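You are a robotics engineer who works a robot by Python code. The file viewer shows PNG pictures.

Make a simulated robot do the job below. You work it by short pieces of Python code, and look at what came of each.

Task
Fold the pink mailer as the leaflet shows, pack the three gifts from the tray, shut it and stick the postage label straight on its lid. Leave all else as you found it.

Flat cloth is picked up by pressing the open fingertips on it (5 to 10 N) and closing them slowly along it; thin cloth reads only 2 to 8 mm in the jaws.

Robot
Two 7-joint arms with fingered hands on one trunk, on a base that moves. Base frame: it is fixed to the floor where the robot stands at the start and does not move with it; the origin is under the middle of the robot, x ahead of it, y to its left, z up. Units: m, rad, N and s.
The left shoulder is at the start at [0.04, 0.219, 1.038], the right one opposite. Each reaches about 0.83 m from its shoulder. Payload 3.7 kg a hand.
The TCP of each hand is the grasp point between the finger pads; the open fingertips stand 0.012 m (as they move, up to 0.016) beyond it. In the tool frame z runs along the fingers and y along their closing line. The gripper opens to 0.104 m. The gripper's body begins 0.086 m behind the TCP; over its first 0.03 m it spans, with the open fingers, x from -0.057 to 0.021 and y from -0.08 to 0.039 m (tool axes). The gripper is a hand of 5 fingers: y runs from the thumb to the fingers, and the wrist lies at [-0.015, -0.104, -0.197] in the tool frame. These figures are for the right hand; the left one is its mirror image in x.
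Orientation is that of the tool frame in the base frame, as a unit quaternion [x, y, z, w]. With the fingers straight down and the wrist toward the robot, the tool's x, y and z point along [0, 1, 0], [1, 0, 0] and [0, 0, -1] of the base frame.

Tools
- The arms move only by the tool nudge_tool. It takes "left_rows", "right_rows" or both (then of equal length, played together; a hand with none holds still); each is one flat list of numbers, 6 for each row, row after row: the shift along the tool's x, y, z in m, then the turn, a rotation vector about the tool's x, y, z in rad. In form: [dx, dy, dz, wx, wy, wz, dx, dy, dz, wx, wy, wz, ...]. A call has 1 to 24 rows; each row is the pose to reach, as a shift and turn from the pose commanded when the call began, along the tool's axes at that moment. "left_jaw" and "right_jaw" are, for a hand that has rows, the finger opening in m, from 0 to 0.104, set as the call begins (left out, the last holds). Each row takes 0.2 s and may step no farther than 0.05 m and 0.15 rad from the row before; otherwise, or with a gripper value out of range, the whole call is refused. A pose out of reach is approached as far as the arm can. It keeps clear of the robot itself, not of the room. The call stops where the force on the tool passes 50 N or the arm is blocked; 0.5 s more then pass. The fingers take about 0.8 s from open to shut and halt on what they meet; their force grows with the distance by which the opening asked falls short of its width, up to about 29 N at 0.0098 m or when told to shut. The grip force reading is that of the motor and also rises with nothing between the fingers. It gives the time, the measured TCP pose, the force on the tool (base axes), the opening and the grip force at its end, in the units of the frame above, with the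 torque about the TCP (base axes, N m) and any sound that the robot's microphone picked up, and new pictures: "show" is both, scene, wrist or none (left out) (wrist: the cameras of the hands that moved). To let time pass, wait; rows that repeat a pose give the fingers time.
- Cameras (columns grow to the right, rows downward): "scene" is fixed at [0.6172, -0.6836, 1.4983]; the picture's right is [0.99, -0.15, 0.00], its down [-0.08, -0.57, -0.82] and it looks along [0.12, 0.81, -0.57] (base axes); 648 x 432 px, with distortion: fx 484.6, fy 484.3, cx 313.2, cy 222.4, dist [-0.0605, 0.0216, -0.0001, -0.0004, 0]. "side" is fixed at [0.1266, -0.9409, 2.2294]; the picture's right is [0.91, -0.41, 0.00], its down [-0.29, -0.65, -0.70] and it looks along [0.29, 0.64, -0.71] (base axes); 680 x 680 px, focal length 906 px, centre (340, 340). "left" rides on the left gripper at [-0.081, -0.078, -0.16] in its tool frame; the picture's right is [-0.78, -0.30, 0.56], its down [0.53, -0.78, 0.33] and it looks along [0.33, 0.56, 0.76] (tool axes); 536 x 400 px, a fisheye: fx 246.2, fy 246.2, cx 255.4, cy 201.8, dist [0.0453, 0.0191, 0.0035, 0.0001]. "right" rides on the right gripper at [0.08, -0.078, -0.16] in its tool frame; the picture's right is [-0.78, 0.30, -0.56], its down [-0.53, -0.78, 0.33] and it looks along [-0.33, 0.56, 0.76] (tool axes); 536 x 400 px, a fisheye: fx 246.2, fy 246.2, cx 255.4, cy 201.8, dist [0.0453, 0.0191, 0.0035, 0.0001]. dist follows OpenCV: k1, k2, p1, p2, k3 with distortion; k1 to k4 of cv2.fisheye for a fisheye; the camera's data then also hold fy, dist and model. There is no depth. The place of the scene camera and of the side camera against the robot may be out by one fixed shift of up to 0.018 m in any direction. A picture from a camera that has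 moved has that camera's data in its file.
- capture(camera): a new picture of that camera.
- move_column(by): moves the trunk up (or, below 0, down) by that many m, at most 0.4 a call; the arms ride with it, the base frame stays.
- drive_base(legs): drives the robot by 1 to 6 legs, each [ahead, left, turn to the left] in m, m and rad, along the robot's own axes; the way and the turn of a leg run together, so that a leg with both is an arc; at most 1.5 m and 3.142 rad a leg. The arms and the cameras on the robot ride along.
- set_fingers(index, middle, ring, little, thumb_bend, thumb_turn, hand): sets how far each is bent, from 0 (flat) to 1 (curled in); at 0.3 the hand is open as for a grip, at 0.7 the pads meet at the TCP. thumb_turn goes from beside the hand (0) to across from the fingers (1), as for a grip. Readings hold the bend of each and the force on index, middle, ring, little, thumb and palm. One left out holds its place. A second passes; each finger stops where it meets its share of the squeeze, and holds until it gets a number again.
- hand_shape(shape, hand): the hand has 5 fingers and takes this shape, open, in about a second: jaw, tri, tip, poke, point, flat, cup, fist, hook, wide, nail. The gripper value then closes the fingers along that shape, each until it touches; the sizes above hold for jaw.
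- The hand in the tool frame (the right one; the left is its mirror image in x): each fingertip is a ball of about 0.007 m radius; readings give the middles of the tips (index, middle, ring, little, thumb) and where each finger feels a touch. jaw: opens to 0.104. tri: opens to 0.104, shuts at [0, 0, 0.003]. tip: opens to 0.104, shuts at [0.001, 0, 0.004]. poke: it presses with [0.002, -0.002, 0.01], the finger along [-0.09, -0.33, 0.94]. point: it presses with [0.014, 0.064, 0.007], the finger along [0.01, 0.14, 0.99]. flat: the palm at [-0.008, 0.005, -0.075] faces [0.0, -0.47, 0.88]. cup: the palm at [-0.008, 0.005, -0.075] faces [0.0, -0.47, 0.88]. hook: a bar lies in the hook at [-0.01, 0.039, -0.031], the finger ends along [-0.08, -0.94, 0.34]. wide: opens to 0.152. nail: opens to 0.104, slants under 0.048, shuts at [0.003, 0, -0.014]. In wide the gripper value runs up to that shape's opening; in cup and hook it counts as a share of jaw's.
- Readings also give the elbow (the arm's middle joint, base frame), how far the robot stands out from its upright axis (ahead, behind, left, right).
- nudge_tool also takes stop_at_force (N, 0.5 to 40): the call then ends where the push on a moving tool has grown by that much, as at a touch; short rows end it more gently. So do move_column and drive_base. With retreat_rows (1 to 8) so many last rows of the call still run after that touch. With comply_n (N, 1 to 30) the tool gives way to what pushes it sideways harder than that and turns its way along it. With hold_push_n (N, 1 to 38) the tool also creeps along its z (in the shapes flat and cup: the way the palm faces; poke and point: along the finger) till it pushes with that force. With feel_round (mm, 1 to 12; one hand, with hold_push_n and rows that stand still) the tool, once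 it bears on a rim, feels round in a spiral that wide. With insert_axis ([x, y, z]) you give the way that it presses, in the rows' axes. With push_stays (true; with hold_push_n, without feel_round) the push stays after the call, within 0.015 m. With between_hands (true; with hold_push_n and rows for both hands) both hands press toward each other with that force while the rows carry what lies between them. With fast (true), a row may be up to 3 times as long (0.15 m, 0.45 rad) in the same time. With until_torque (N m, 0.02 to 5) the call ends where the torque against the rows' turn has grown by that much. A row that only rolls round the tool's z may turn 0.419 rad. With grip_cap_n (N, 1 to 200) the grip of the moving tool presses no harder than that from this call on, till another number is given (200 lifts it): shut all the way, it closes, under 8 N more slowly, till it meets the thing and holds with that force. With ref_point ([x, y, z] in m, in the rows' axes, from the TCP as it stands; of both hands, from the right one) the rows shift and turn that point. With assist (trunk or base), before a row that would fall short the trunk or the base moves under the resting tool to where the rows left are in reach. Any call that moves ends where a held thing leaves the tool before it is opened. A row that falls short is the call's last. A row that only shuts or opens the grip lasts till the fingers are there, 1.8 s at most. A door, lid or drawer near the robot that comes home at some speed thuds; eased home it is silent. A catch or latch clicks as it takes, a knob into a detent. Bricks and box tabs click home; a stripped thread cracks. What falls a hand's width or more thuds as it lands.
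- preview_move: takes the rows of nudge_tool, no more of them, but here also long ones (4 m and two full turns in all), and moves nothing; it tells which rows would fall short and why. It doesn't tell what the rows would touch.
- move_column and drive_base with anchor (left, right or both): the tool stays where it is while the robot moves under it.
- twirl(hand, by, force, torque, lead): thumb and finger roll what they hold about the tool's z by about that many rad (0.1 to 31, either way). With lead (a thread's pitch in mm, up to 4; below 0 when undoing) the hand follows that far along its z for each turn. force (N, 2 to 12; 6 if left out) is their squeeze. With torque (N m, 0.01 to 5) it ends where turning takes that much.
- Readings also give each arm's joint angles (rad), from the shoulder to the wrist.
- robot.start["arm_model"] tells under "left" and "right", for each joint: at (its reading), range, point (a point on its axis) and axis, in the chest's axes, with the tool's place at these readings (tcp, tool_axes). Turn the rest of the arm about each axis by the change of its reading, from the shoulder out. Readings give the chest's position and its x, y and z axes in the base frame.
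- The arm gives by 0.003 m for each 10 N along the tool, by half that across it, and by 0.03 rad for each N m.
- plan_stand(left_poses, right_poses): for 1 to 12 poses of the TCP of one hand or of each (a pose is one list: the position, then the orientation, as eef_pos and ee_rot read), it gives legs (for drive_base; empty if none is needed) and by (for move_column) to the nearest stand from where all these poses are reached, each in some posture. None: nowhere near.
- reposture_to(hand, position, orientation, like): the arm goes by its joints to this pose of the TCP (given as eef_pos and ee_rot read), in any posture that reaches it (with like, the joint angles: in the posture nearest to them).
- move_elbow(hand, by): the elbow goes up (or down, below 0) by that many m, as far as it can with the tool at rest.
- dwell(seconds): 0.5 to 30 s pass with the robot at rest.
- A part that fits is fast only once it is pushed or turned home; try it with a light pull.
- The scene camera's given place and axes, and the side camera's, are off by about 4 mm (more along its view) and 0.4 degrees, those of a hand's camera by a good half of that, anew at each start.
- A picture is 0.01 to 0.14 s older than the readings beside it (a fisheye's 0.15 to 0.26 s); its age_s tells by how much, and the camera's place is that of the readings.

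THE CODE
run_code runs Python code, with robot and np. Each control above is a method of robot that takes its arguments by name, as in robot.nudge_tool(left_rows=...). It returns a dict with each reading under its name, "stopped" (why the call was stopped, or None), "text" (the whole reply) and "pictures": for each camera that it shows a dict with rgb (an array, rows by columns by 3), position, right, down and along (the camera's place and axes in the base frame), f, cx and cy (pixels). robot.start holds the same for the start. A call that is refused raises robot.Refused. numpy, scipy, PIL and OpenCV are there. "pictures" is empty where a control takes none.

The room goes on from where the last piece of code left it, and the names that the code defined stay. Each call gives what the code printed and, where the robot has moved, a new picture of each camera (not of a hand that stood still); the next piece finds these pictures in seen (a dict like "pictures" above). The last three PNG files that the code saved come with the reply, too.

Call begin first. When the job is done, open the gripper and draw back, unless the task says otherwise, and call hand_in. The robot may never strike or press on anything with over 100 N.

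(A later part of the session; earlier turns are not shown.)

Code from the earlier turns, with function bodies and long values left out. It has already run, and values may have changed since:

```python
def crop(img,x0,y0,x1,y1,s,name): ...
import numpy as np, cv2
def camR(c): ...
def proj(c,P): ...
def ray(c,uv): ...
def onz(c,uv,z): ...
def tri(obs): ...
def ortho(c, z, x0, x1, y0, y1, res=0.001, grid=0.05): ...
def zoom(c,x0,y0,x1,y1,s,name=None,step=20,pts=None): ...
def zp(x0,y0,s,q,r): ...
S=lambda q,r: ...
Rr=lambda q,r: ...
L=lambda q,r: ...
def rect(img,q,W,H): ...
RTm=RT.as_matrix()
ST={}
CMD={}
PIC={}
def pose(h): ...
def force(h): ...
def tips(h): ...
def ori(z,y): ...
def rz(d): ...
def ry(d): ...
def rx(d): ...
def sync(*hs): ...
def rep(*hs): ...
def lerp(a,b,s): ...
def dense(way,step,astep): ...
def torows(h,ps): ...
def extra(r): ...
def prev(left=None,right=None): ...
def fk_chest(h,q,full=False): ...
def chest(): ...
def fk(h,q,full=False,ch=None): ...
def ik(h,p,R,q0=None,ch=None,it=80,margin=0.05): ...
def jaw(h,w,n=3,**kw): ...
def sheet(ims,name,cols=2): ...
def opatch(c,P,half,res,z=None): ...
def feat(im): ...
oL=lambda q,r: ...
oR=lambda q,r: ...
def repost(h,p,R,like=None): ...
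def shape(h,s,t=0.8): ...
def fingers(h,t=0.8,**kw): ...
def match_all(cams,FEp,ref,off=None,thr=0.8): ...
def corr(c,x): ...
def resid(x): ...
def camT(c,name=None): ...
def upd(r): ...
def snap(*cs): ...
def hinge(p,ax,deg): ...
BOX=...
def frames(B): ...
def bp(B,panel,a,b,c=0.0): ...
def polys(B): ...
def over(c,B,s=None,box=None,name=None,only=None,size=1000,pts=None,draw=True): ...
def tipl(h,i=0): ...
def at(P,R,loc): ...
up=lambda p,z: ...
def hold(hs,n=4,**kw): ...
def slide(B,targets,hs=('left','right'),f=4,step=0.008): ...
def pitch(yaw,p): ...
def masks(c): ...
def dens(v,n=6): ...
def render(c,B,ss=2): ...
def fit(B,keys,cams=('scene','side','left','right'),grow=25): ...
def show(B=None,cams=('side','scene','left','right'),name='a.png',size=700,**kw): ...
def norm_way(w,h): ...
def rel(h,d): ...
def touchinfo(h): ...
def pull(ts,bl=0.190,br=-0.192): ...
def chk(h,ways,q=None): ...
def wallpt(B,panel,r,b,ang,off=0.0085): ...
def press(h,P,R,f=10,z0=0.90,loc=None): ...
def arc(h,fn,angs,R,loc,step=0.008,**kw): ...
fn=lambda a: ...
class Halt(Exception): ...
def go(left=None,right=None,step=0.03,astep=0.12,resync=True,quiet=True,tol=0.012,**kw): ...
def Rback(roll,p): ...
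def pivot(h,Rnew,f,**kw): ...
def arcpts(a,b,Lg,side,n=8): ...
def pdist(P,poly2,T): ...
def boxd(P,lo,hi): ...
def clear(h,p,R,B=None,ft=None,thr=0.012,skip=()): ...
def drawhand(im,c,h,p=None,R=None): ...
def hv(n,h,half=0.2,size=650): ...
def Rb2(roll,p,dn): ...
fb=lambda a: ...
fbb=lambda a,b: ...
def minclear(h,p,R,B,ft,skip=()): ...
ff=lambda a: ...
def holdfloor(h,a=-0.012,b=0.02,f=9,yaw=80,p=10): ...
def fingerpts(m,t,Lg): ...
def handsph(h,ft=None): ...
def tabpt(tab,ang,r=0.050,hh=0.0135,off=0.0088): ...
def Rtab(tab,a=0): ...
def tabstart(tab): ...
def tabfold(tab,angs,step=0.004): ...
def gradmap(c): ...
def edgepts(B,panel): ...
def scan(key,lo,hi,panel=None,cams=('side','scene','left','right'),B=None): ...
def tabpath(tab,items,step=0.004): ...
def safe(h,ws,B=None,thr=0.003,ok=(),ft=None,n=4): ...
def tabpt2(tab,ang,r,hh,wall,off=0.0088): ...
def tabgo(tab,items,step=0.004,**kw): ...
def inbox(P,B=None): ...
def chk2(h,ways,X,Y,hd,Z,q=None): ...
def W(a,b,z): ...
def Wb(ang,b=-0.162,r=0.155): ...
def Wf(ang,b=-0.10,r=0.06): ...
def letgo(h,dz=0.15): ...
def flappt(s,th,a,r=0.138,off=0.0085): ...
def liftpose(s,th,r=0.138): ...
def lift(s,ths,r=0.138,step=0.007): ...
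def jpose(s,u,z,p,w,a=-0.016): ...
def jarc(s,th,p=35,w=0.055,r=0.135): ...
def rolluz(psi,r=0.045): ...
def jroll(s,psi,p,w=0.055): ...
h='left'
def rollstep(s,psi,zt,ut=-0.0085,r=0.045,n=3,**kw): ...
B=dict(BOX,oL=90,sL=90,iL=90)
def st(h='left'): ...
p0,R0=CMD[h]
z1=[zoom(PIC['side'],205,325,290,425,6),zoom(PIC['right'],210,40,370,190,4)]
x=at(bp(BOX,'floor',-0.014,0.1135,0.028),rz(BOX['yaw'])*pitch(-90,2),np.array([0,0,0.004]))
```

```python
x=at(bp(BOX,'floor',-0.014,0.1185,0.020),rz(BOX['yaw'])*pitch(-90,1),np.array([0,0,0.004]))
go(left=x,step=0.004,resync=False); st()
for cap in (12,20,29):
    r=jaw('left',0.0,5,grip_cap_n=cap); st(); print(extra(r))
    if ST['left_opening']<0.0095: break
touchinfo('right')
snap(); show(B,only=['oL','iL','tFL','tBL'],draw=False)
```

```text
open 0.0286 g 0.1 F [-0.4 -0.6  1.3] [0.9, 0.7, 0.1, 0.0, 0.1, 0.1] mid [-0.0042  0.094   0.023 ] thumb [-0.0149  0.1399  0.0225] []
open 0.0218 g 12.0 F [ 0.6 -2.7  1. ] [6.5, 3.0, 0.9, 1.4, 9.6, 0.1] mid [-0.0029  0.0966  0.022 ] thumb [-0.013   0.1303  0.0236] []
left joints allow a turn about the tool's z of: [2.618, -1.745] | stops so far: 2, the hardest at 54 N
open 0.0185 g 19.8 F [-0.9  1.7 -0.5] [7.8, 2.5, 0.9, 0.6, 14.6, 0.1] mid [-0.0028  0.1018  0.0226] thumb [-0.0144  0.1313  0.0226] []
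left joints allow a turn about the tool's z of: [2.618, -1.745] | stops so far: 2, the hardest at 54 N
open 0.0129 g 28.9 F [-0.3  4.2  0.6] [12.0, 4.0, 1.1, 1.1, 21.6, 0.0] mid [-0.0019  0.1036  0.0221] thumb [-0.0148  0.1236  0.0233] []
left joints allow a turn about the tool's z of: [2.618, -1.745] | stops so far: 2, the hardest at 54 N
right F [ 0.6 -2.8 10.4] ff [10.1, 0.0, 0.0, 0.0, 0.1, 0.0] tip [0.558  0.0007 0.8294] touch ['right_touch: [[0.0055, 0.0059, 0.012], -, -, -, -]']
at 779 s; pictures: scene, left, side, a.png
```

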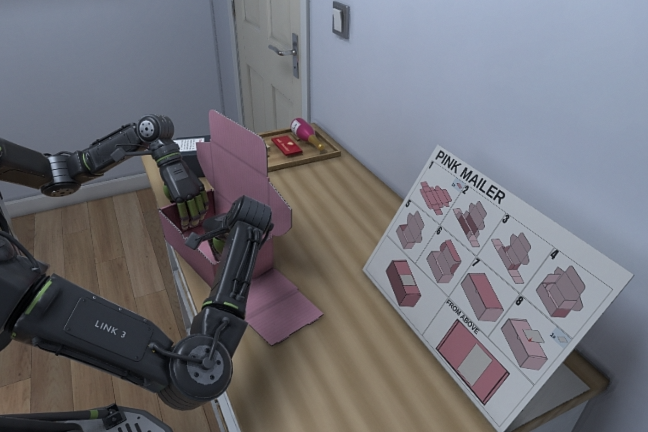

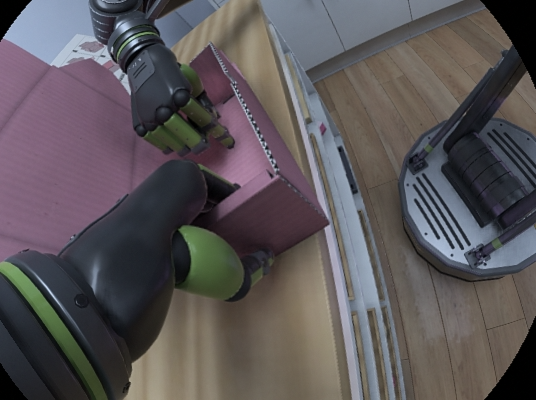

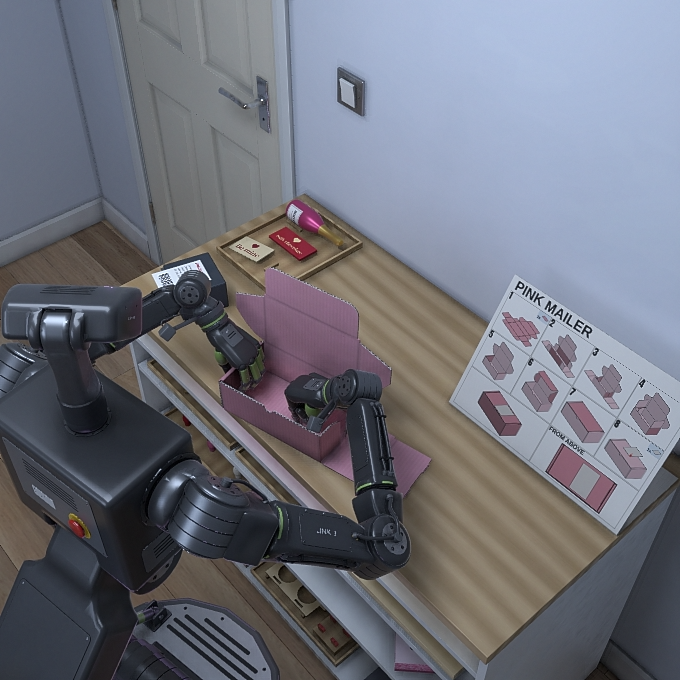

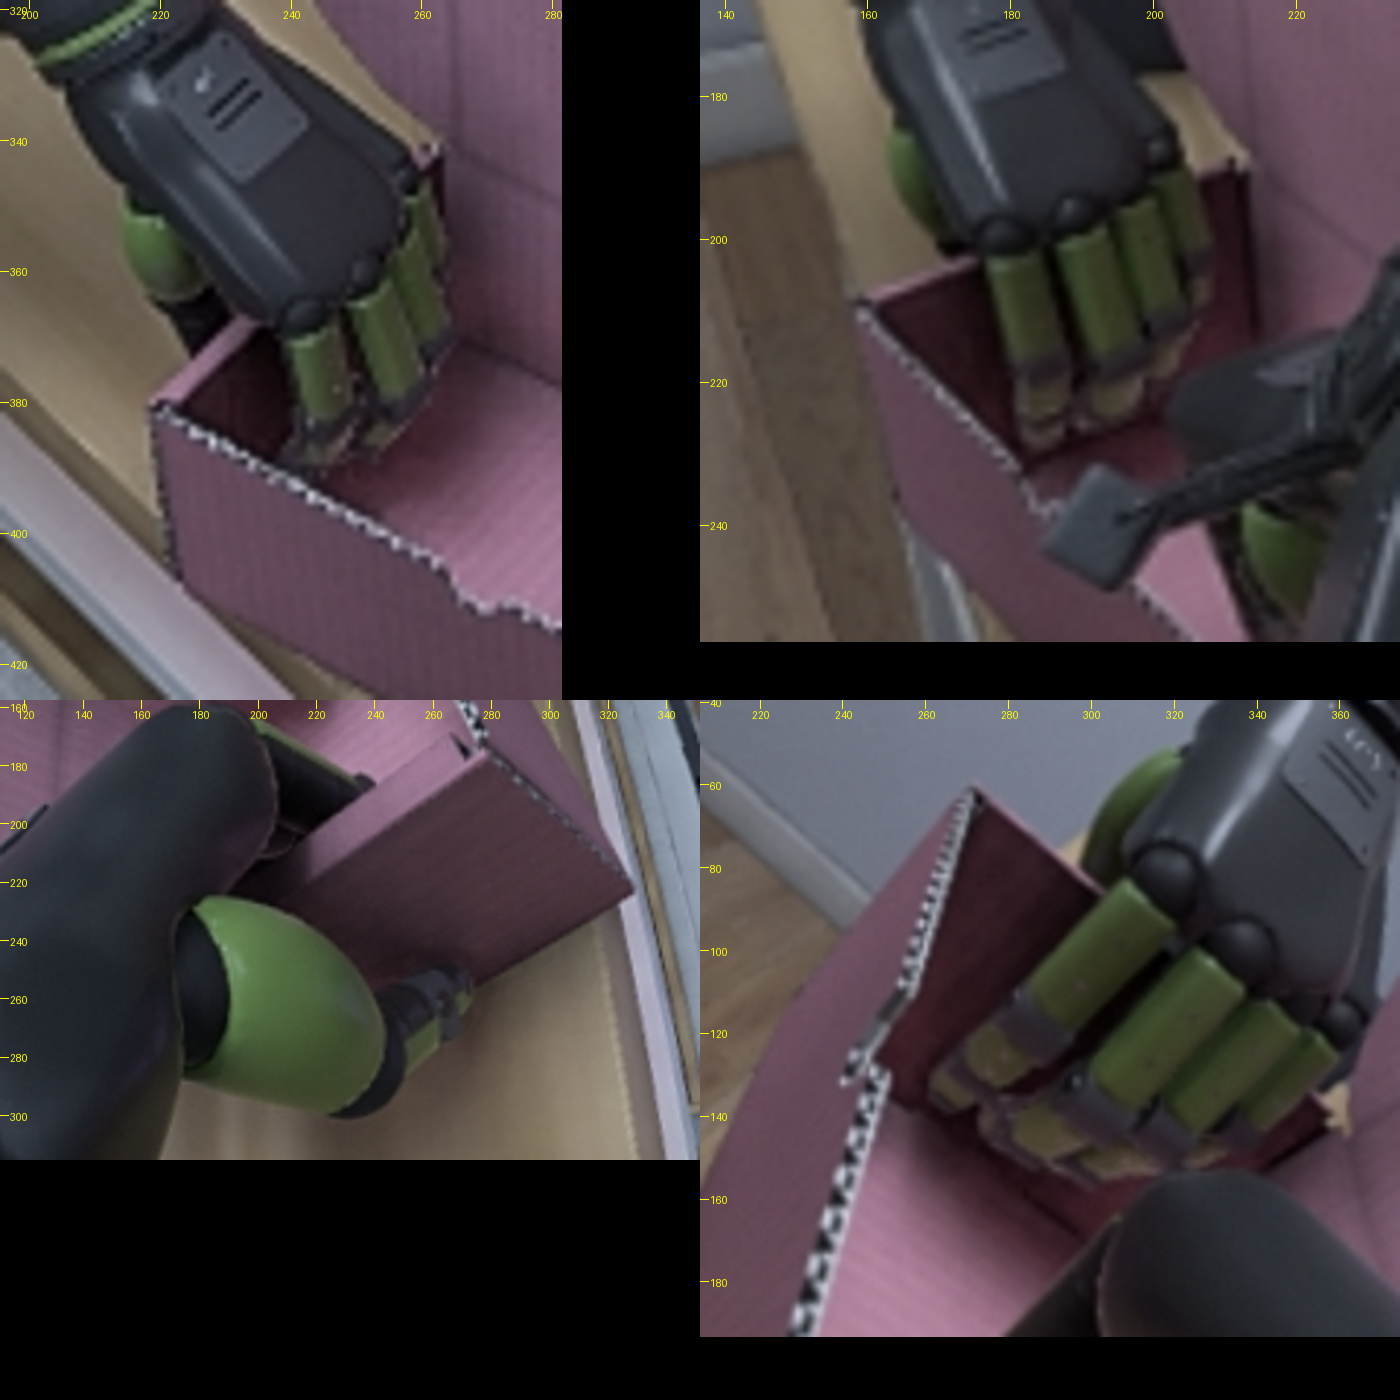

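```python
r=upd(robot.dwell(seconds=0.6)); st(); print(r['text'][:600])
r=jaw('left',0.035,5,grip_cap_n=200); st(); print(extra(r))
sync('left'); p,R=pose('left'); go(left=[(p+[0,0,0.10],R),(p+[-0.05,0.06,0.16],R)],step=0.02)
snap(); BOX.update(oL=90,sL=90,iL=90,tFL=90,tBL=90); fit(BOX,['x','y','yaw','back']); show(BOX,only=['oL','iL','tFL','tBL'],draw=False); show(BOX,only=['oL','iL','tFL','tBL'],name='b.png')
```

```text
open 0.0131 g 28.9 F [ 0.7  2.7 -0.8] [12.0, 4.5, 1.1, 1.6, 22.2, 0.1] mid [-0.0019  0.1035  0.022 ] thumb [-0.0147  0.123   0.0226] []
t: 779.7
left_eef_pos: [0.4579, 0.2867, 0.8443]
left_ee_rot: [0.964, 0.268, 0.001, 0.009]
left_contact_force: [-0.1, 2.8, -0.8]
left_mean force: [-0.73, 3.02, -0.19]
left_torque: [-0.01, 0.05, -0.09]
left_opening: 0.0131
left_grasp_force: 28.9
left_shape: jaw
left_bend: [0.67, 0.66, 0.66, 0.67, 0.68, 1.0]
left_finger forces: [12.0, 4.5, 1.1, 1.6, 22.2, 0.1]
left_fingertips: [[-0.0073, 0.0127, 0.0031], [0.0114, 0.0146, 0.0015], [0.0271, 0.0136, -0.0013], [0.042, 0.0142, -0.0128], [-0.0014, -0.005, 0.0006]]
left_touch: [[-0.0071, 0.0086, 0.0028], [0.011, 0.0093, 0.0016], [0.0272, 0.0077, -0.001]
open 0.0342 g 0.0 F [0.8 0.9 1.2] [0.0, 0.0, 0.1, 0.0, 0.1, 0.1] mid [-0.0023  0.0934  0.0225] thumb [-0.0129  0.1429  0.0225] ['heard: click, click']
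left joints allow a turn about the tool's z of: [2.618, -1.745] | heard: click, click | stops so far: 2, the hardest at 54 N
{'x': 0.565, 'y': 0.0284, 'yaw': 14.9232, 'back': 88.0639} 11113 -> 8557
at 785 s; pictures: scene, left, side, a.png, b.png
```

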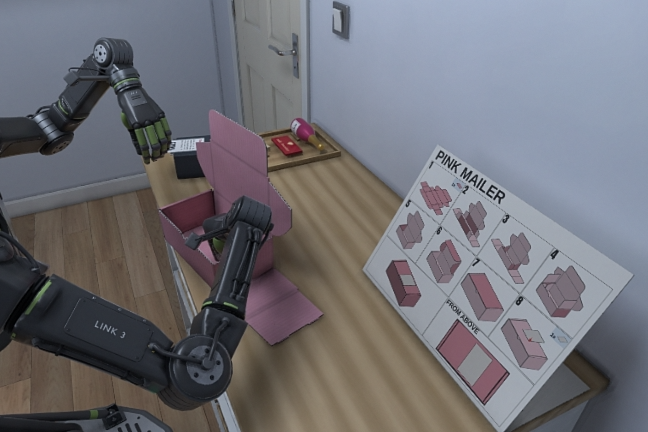

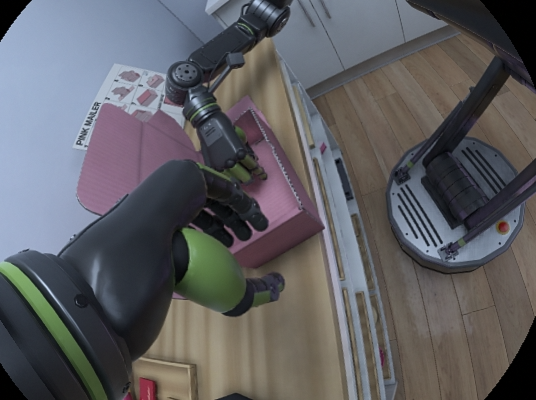

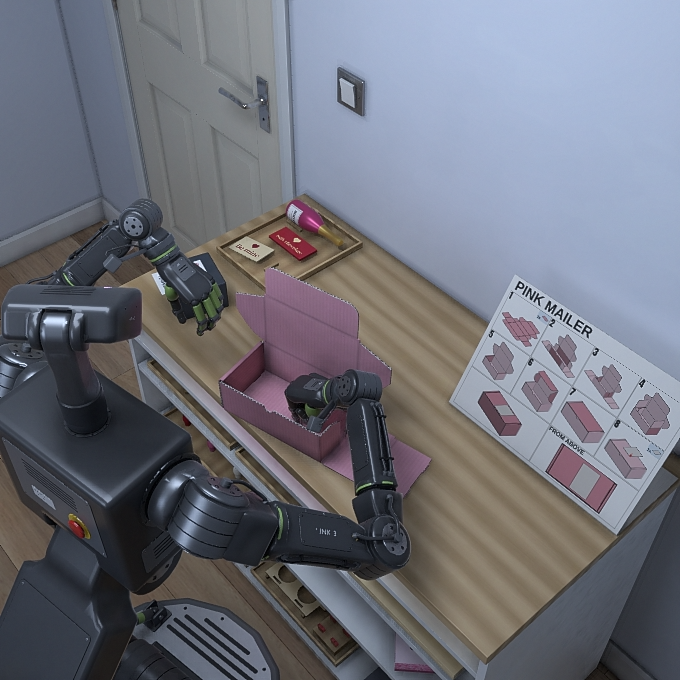

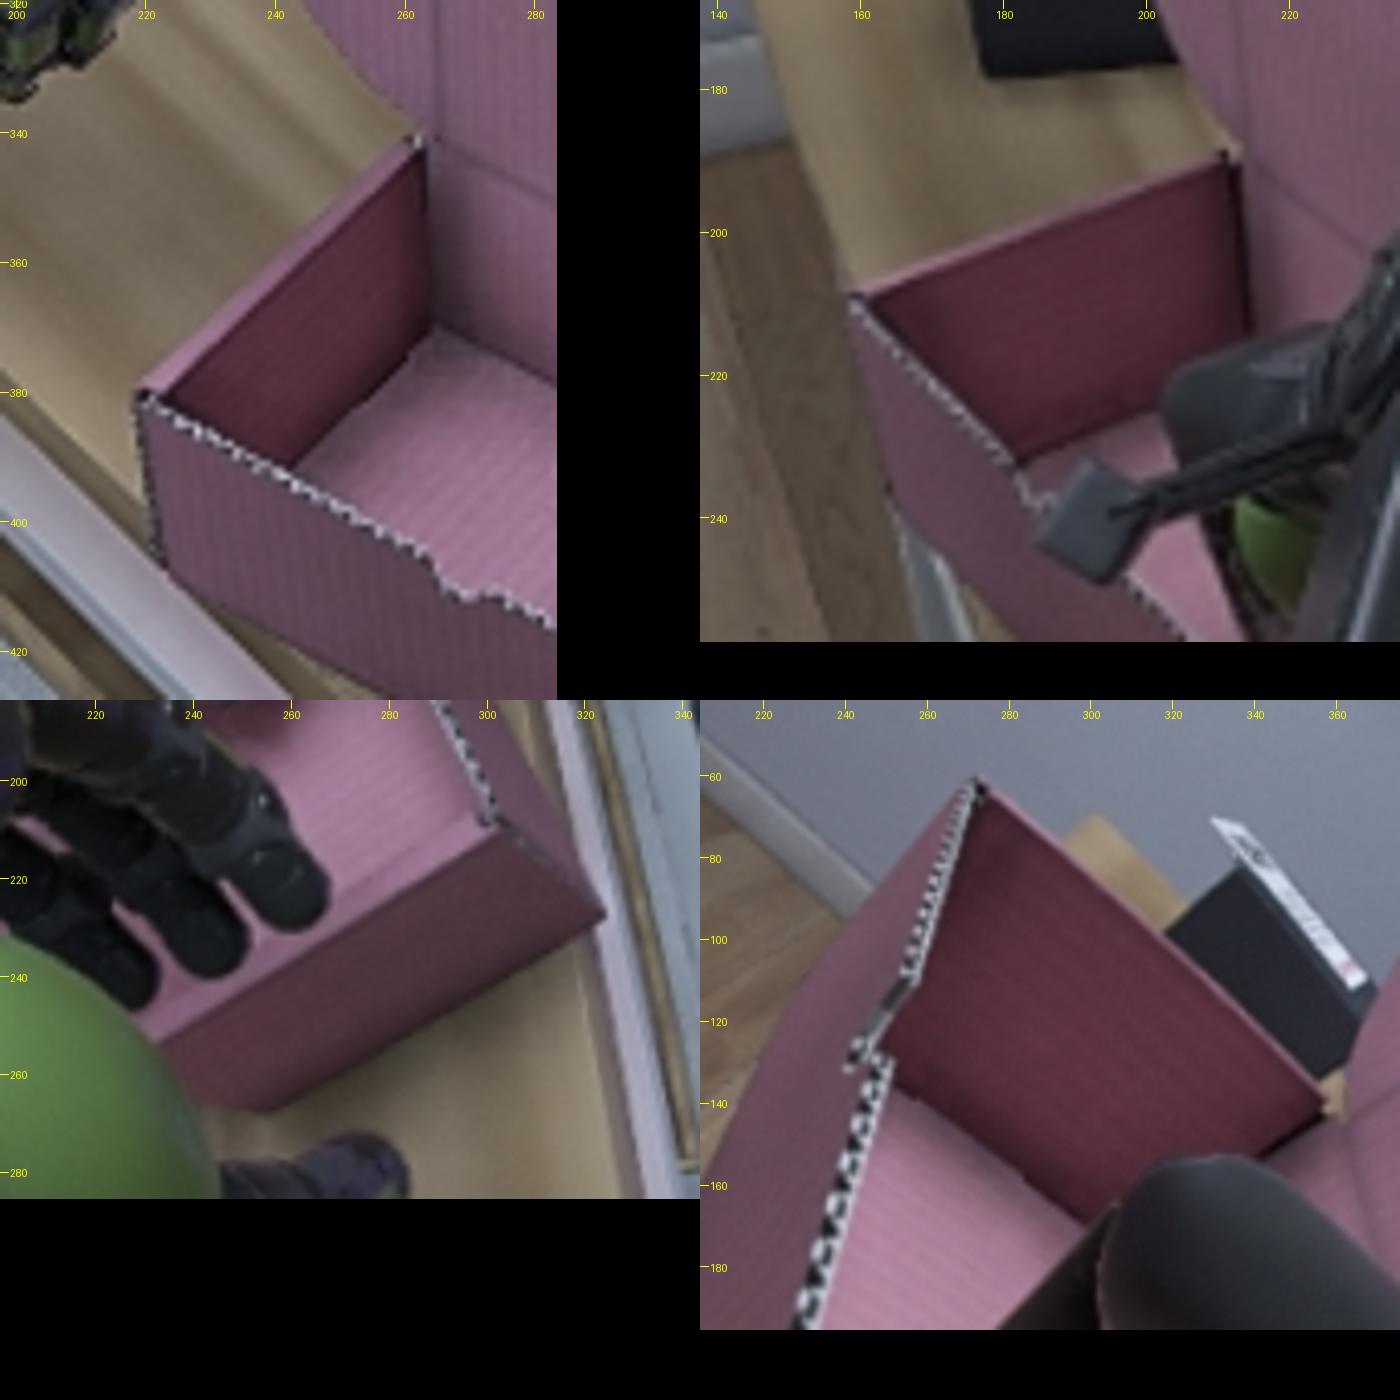

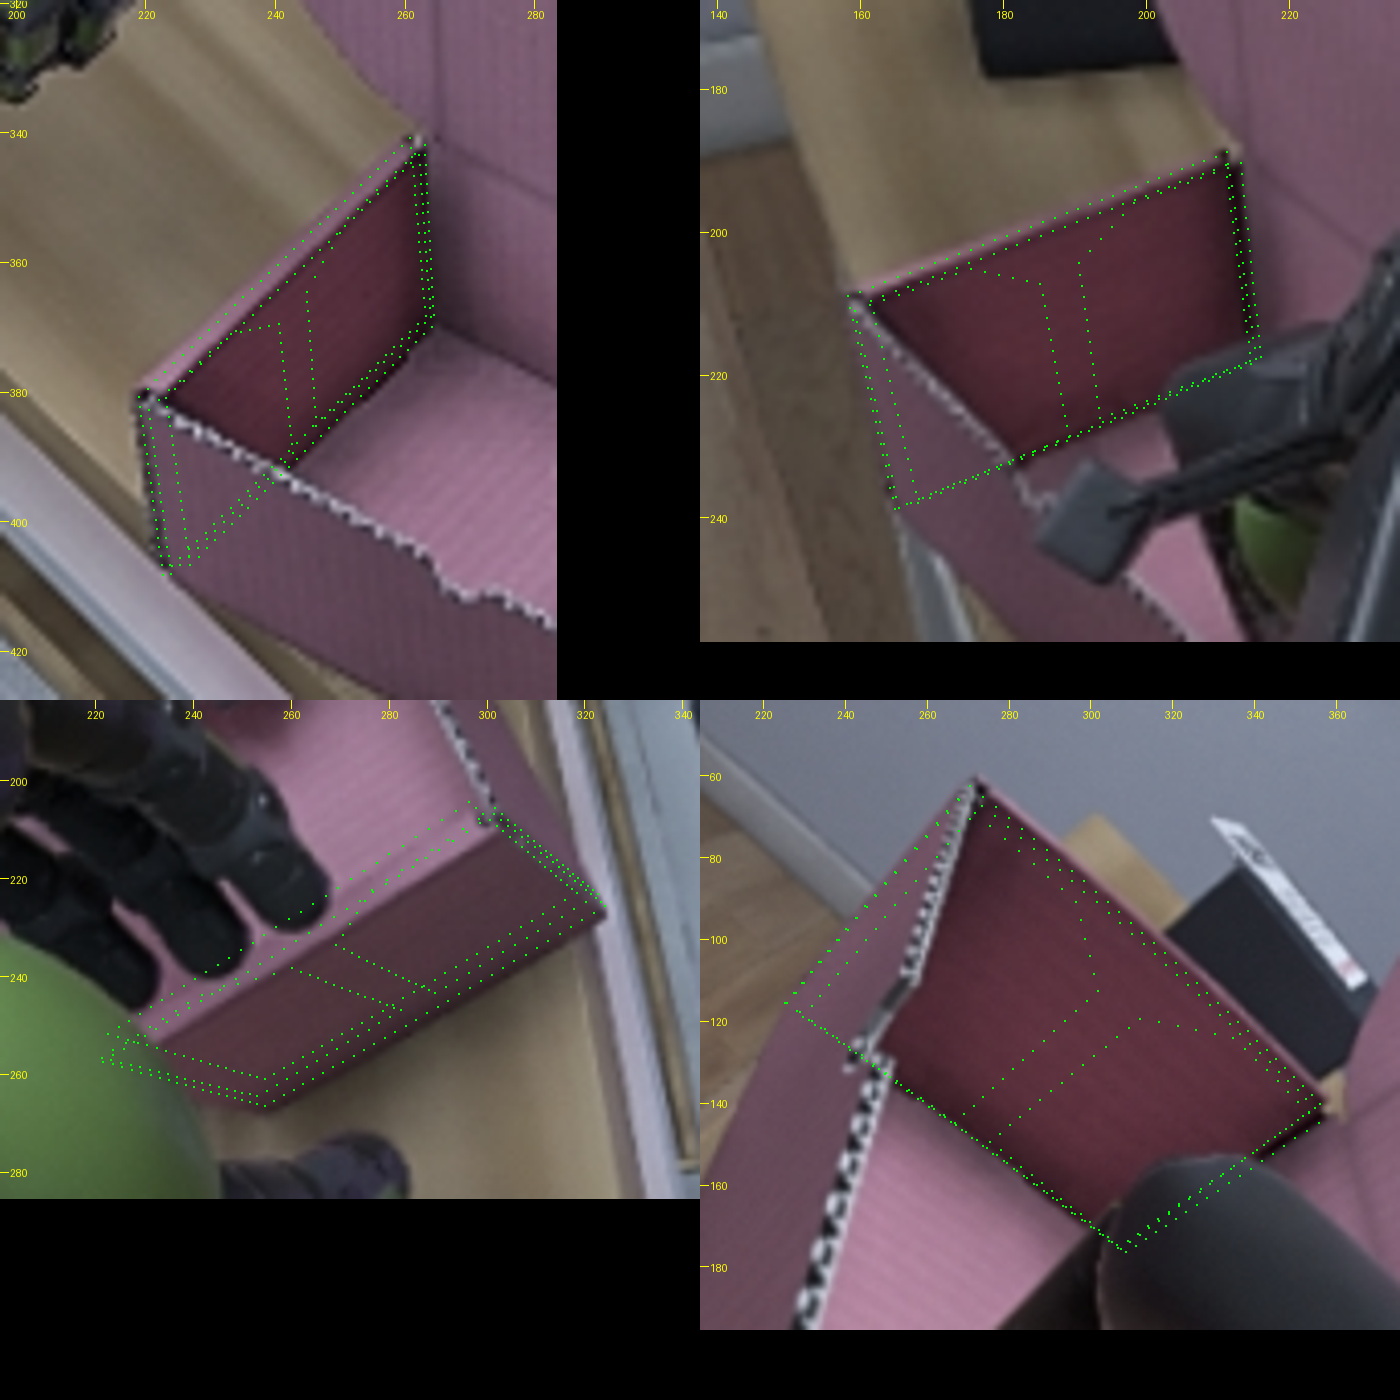

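```python
letgo('right',0.15); p,R=pose('right'); go(right=(np.array([0.50,-0.22,1.03]),pitch(80,10)))
snap(); fit(BOX,['x','y','yaw','back'])
def wallgrip(s,z,B=None,a=-0.016): 
    B=B or BOX; return (bp(B,'floor',a,s*0.1195,z),rz(B['yaw'])*pitch(-s*90,3))
w=[wallgrip(1,0.13),wallgrip(1,0.05)]; print(clear('left',*w[1],thr=0.01))
go(left=w,left_jaw=0.04,step=0.02); st()
jaw('left',0.0,6,grip_cap_n=10); st()
B1=dict(BOX,x=0.565,y=0.03,yaw=-15)
ways=[wallgrip(1,0.05,dict(BOX,x=0.565,y=0.029,yaw=y)) for y in (10,5,0,-5,-10,-15)]
chk('left',ways[-1:])
go(left=ways,step=0.008,astep=0.03,resync=False); st()
snap(); BOX.update(B1); fit(BOX,['x','y','yaw','back']); show()
```

```text
{'x': 0.5649, 'y': 0.0301, 'yaw': 14.9361, 'back': 88.0384} 3796 -> 3643

open 0.0386 g 0.0 F [-0.7 -0.4  0. ] [0.0, 0.0, 0.0, 0.0, 0.0, 0.0] mid [-0.004   0.0935  0.0504] thumb [-0.0144  0.1471  0.0489] []
open 0.0032 g 10.5 F [-0.5  0.2 -0.2] [6.5, 1.3, 1.3, 1.1, 9.9, 0.1] mid [-0.0041  0.1143  0.0498] thumb [-0.0164  0.1339  0.0495] []
left err 0.0001 q [ 1.03  0.41 -0.76  1.26  1.61 -1.76 -1.31] elbow [0.35 0.33 0.99] wrist [0.62 0.26 1.06]
open 0.0031 g 10.0 F [-1.5  0.1  4.3] [9.5, 0.7, 0.0, 0.0, 9.8, 0.1] mid [0.0527 0.1    0.0481] thumb [0.0513 0.1213 0.0472] []
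{'x': 0.5876, 'y': 0.0318, 'yaw': -4.133, 'back': 87.3551} 35634 -> 3488
at 799 s; pictures: scene, right, left, side, a.png
```

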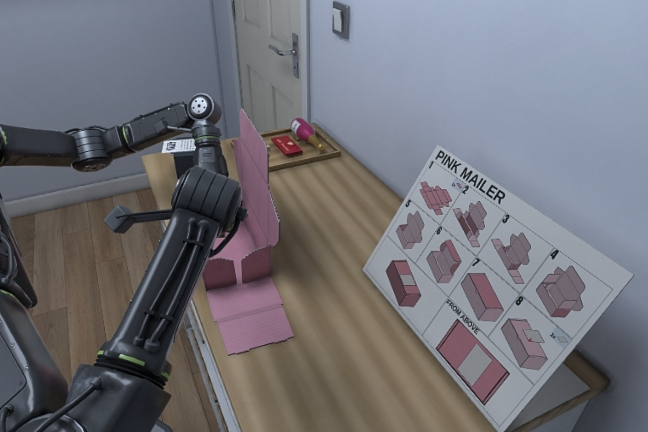

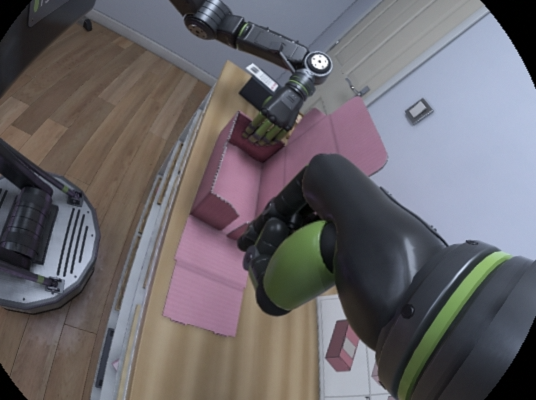

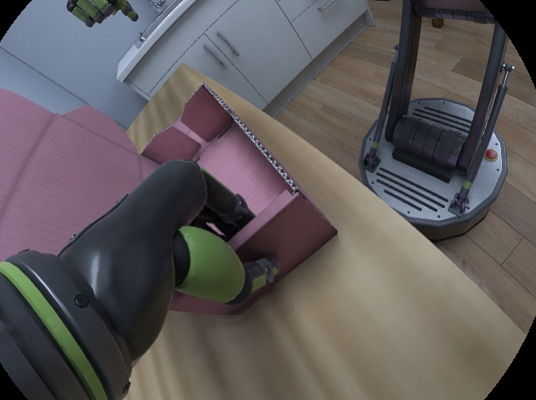

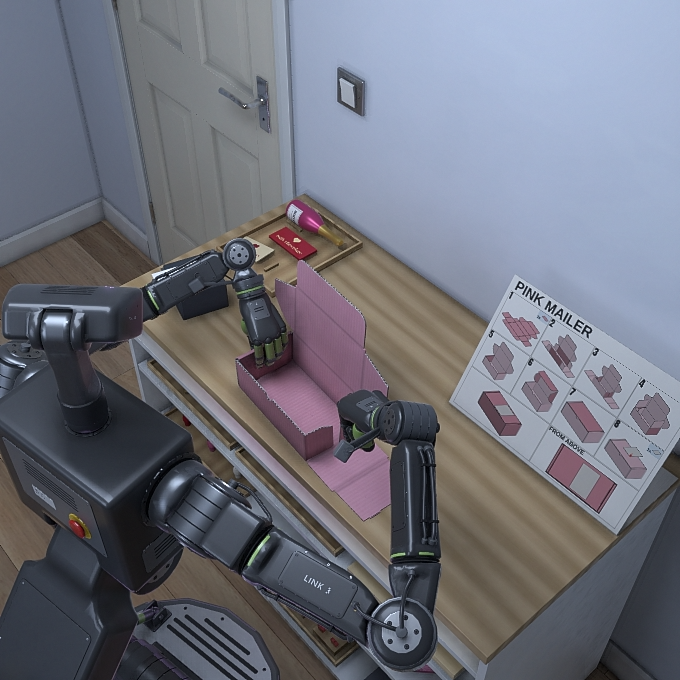

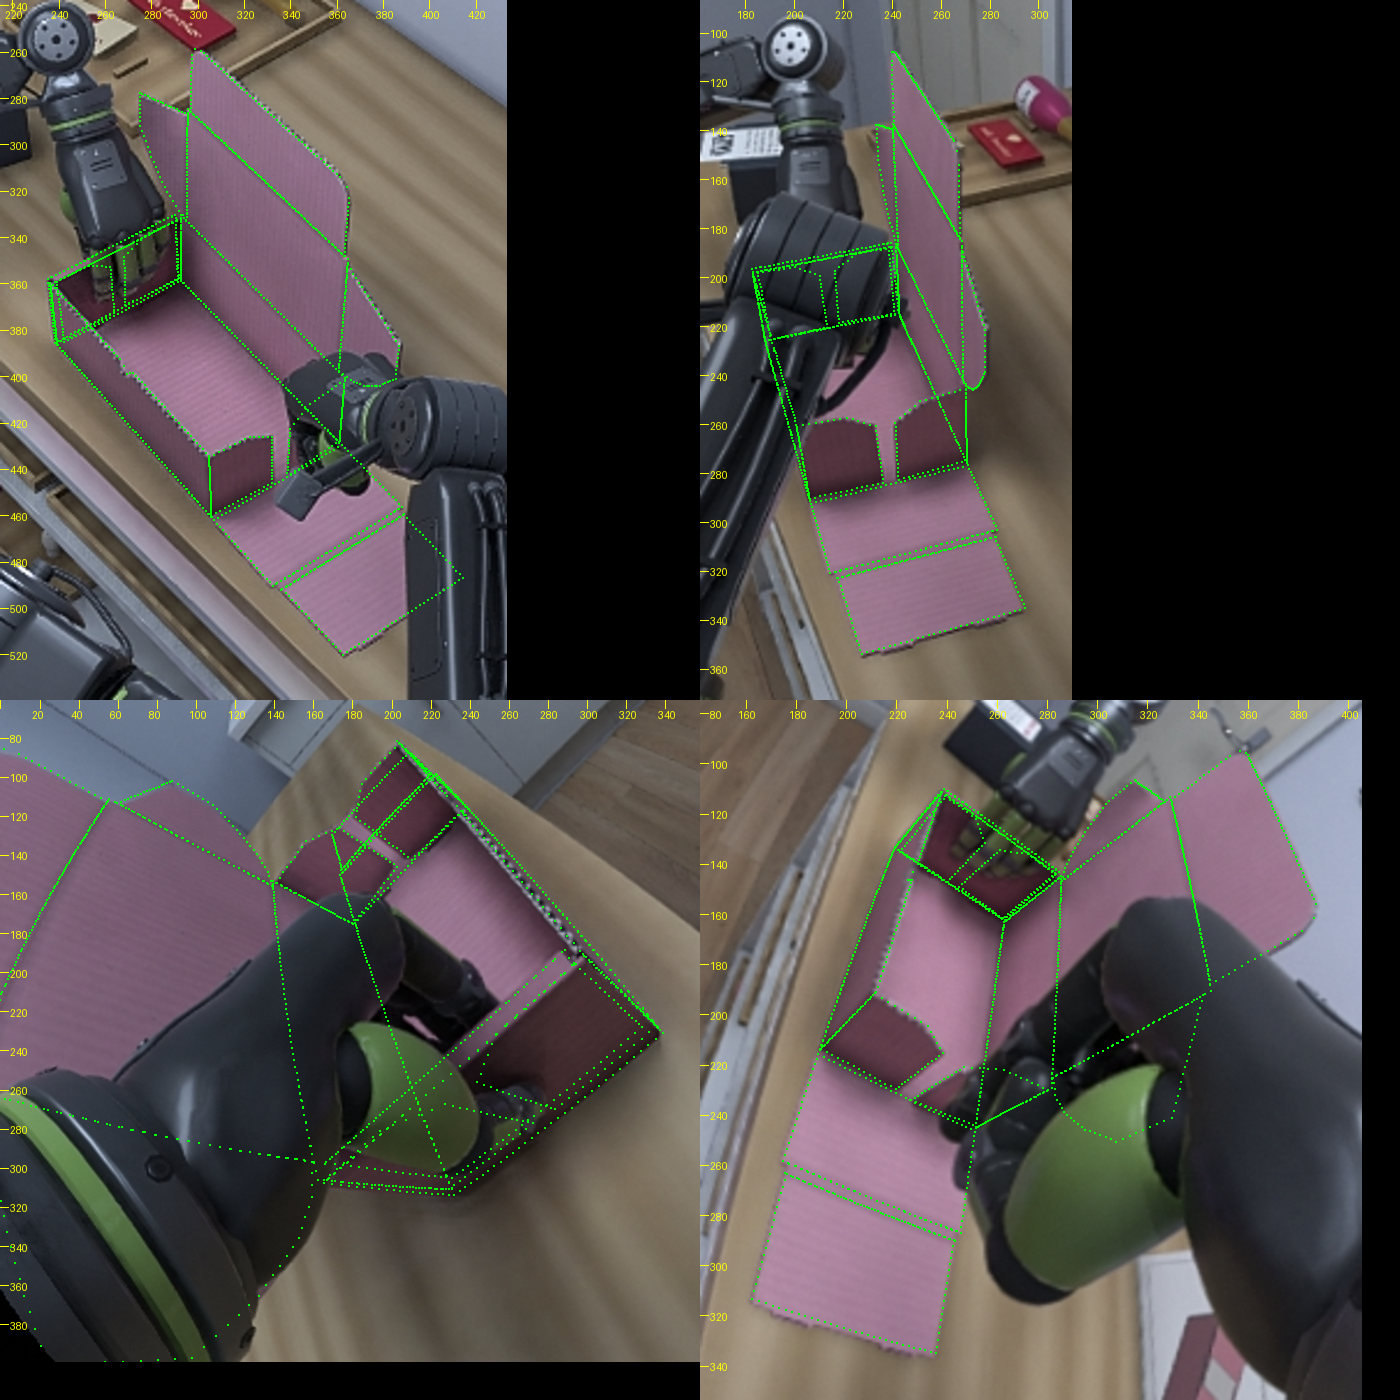

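```python
p,R=CMD['left']; go(left=[(p+[0,0,0.003],R)]*3,resync=False); st()
snap('side','scene'); fit(BOX,['x','y','yaw'],cams=('side','scene'))
p,R=CMD['left']; go(left=[(p+[-0.004,0,0],rz(-7)*R)],step=0.004,astep=0.03,resync=False); st()
snap(); fit(BOX,['x','y','yaw','back']); show()
```

```text
open 0.0028 g 9.7 F [ 0.9 -0.1 -0.3] [7.6, 1.0, 0.3, 0.1, 9.0, 0.0] mid [-0.0058  0.109   0.0489] thumb [-0.0136  0.1296  0.0486] []
{'x': 0.582, 'y': 0.0306, 'yaw': -6.8299} 5124 -> 2092
open 0.0028 g 9.8 F [ 0.1  0.7 -0.7] [7.4, 1.1, 0.6, 0.0, 9.1, 0.1] mid [-0.01    0.1069  0.0494] thumb [-0.0147  0.1292  0.0487] []
{'x': 0.5605, 'y': 0.0325, 'yaw': -16.1309, 'back': 87.4571} 33480 -> 3927
at 801 s; pictures: scene, left, side, a.png
```

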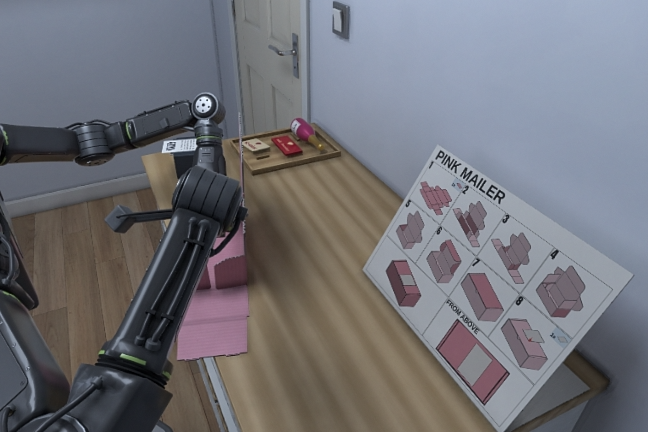

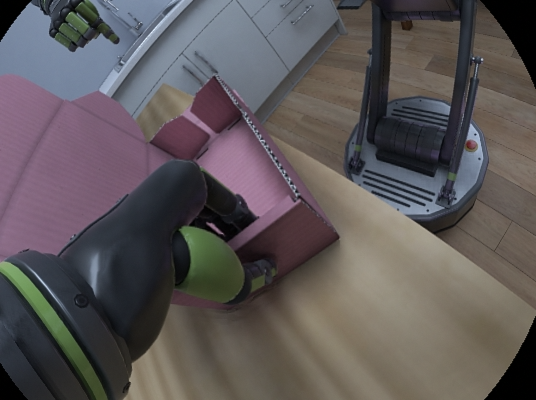

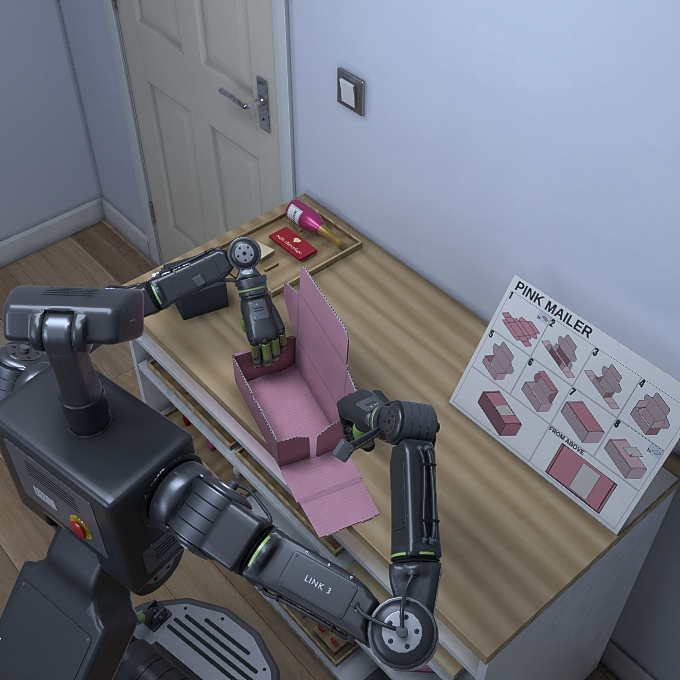

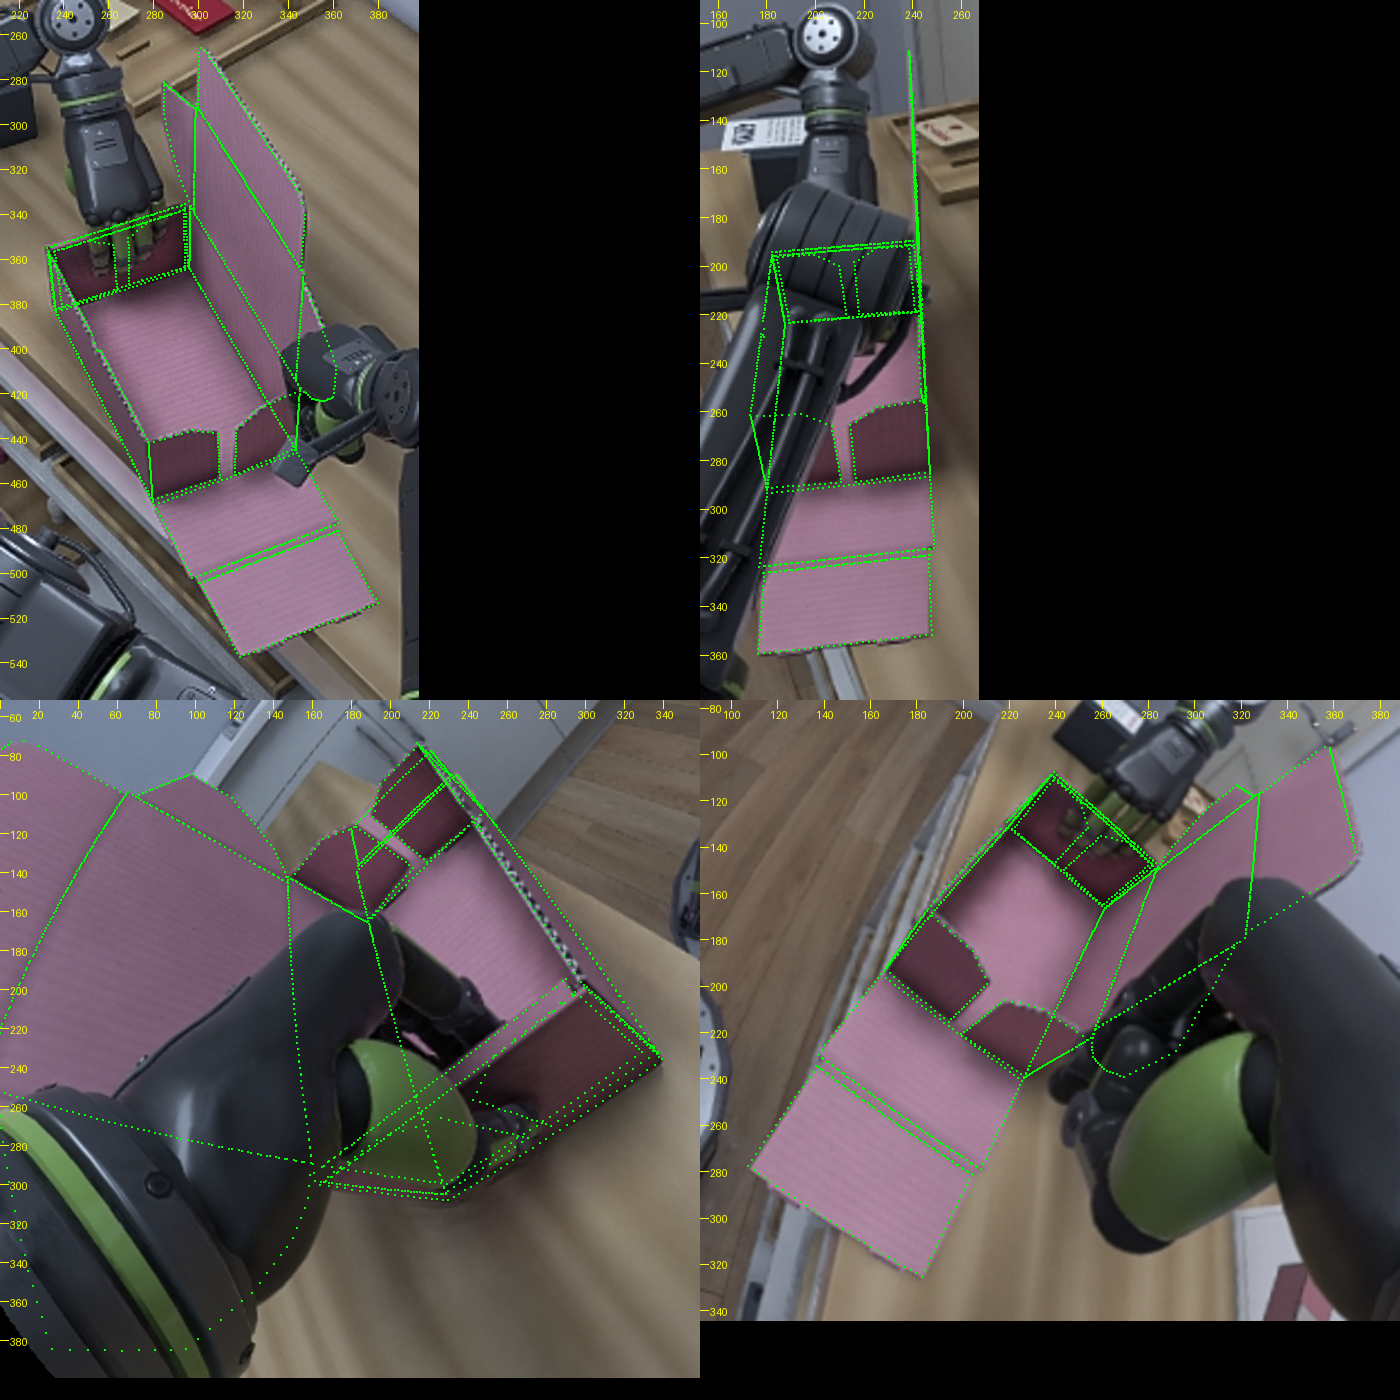

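```python
jaw('left',0.04,5,grip_cap_n=200); sync('left'); p,R=pose('left')
go(left=[(p+[0,0,0.10],R),(np.array([0.45,0.22,1.03]),pitch(-80,10))],step=0.025)
def driveto(X,Y,hd):
    c,M=chest(); x,y,t=ST['robot x, y, heading']; P=RTm@np.array([x,y,0]); t=np.degrees(t)-16.5
    d=rz(-t).apply([X-P[0],Y-P[1],0]); legs=[]
    if np.hypot(d[0],d[1])>0.004: legs.append([float(d[0]),float(d[1]),0.0])
    if abs(hd-t)>0.5: legs.append([0.0,0.0,float(np.radians(hd-t))])
    r=upd(robot.drive_base(legs=legs)); sync('left','right'); c,M=chest(); print('drove',r['stopped'],c,np.degrees(np.arctan2(M[1,0],M[0,0])).round(1))
driveto(0.118,0.11,-11)
shape('left','poke',0); fingers('right',1.0,index=0); rep()
snap(); fit(BOX,['x','y','yaw','back']); scan('front',75,100); scan('tFR',70,110); scan('tBR',70,110); show()
```

```text
drove None [0.1195 0.1028 1.1225] -11.2
left p [0.523  0.2256 1.0315] y [-0.2  -0.96  0.18] z [-0.04 -0.18 -0.98] F [-0.7 -0.7  0.1] open 0.0 grip 0.0 ff [0.0, 0.0, 0.1, 0.0, 0.0, 0.1] q [ 1.1   1.09 -0.68  1.94  2.12 -1.47 -0.72]
right p [ 0.4035 -0.2041  1.0283] y [0.52 0.83 0.17] z [ 0.09  0.15 -0.98] F [-0.   0.6 -0.9] open 0.0498 grip 0.1 ff [0.0, 0.1, 0.0, 0.0, 0.0, 0.0] q [ 0.51  1.42 -0.12  2.18  2.09 -1.25 -0.51]
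{'x': 0.5575, 'y': 0.0338, 'yaw': -16.8148, 'back': 87.2237} 4982 -> 3495
front 91.0 {'side': (89.0, 1.08), 'scene': (91.0, 1.1), 'left': (92.0, 1.05), 'right': (89.0, 1.03)}
tFR 89.0 {'side': (105.0, 0.42), 'scene': (89.0, 1.08), 'left': (91.0, 1.05), 'right': (88.0, 1.15)}
tBR 84.0 {'side': (100.0, 0.46), 'scene': (82.0, 1.1), 'left': (83.0, 1.11), 'right': (84.0, 0.74)}
at 813 s; pictures: scene, right, left, side, a.png
```

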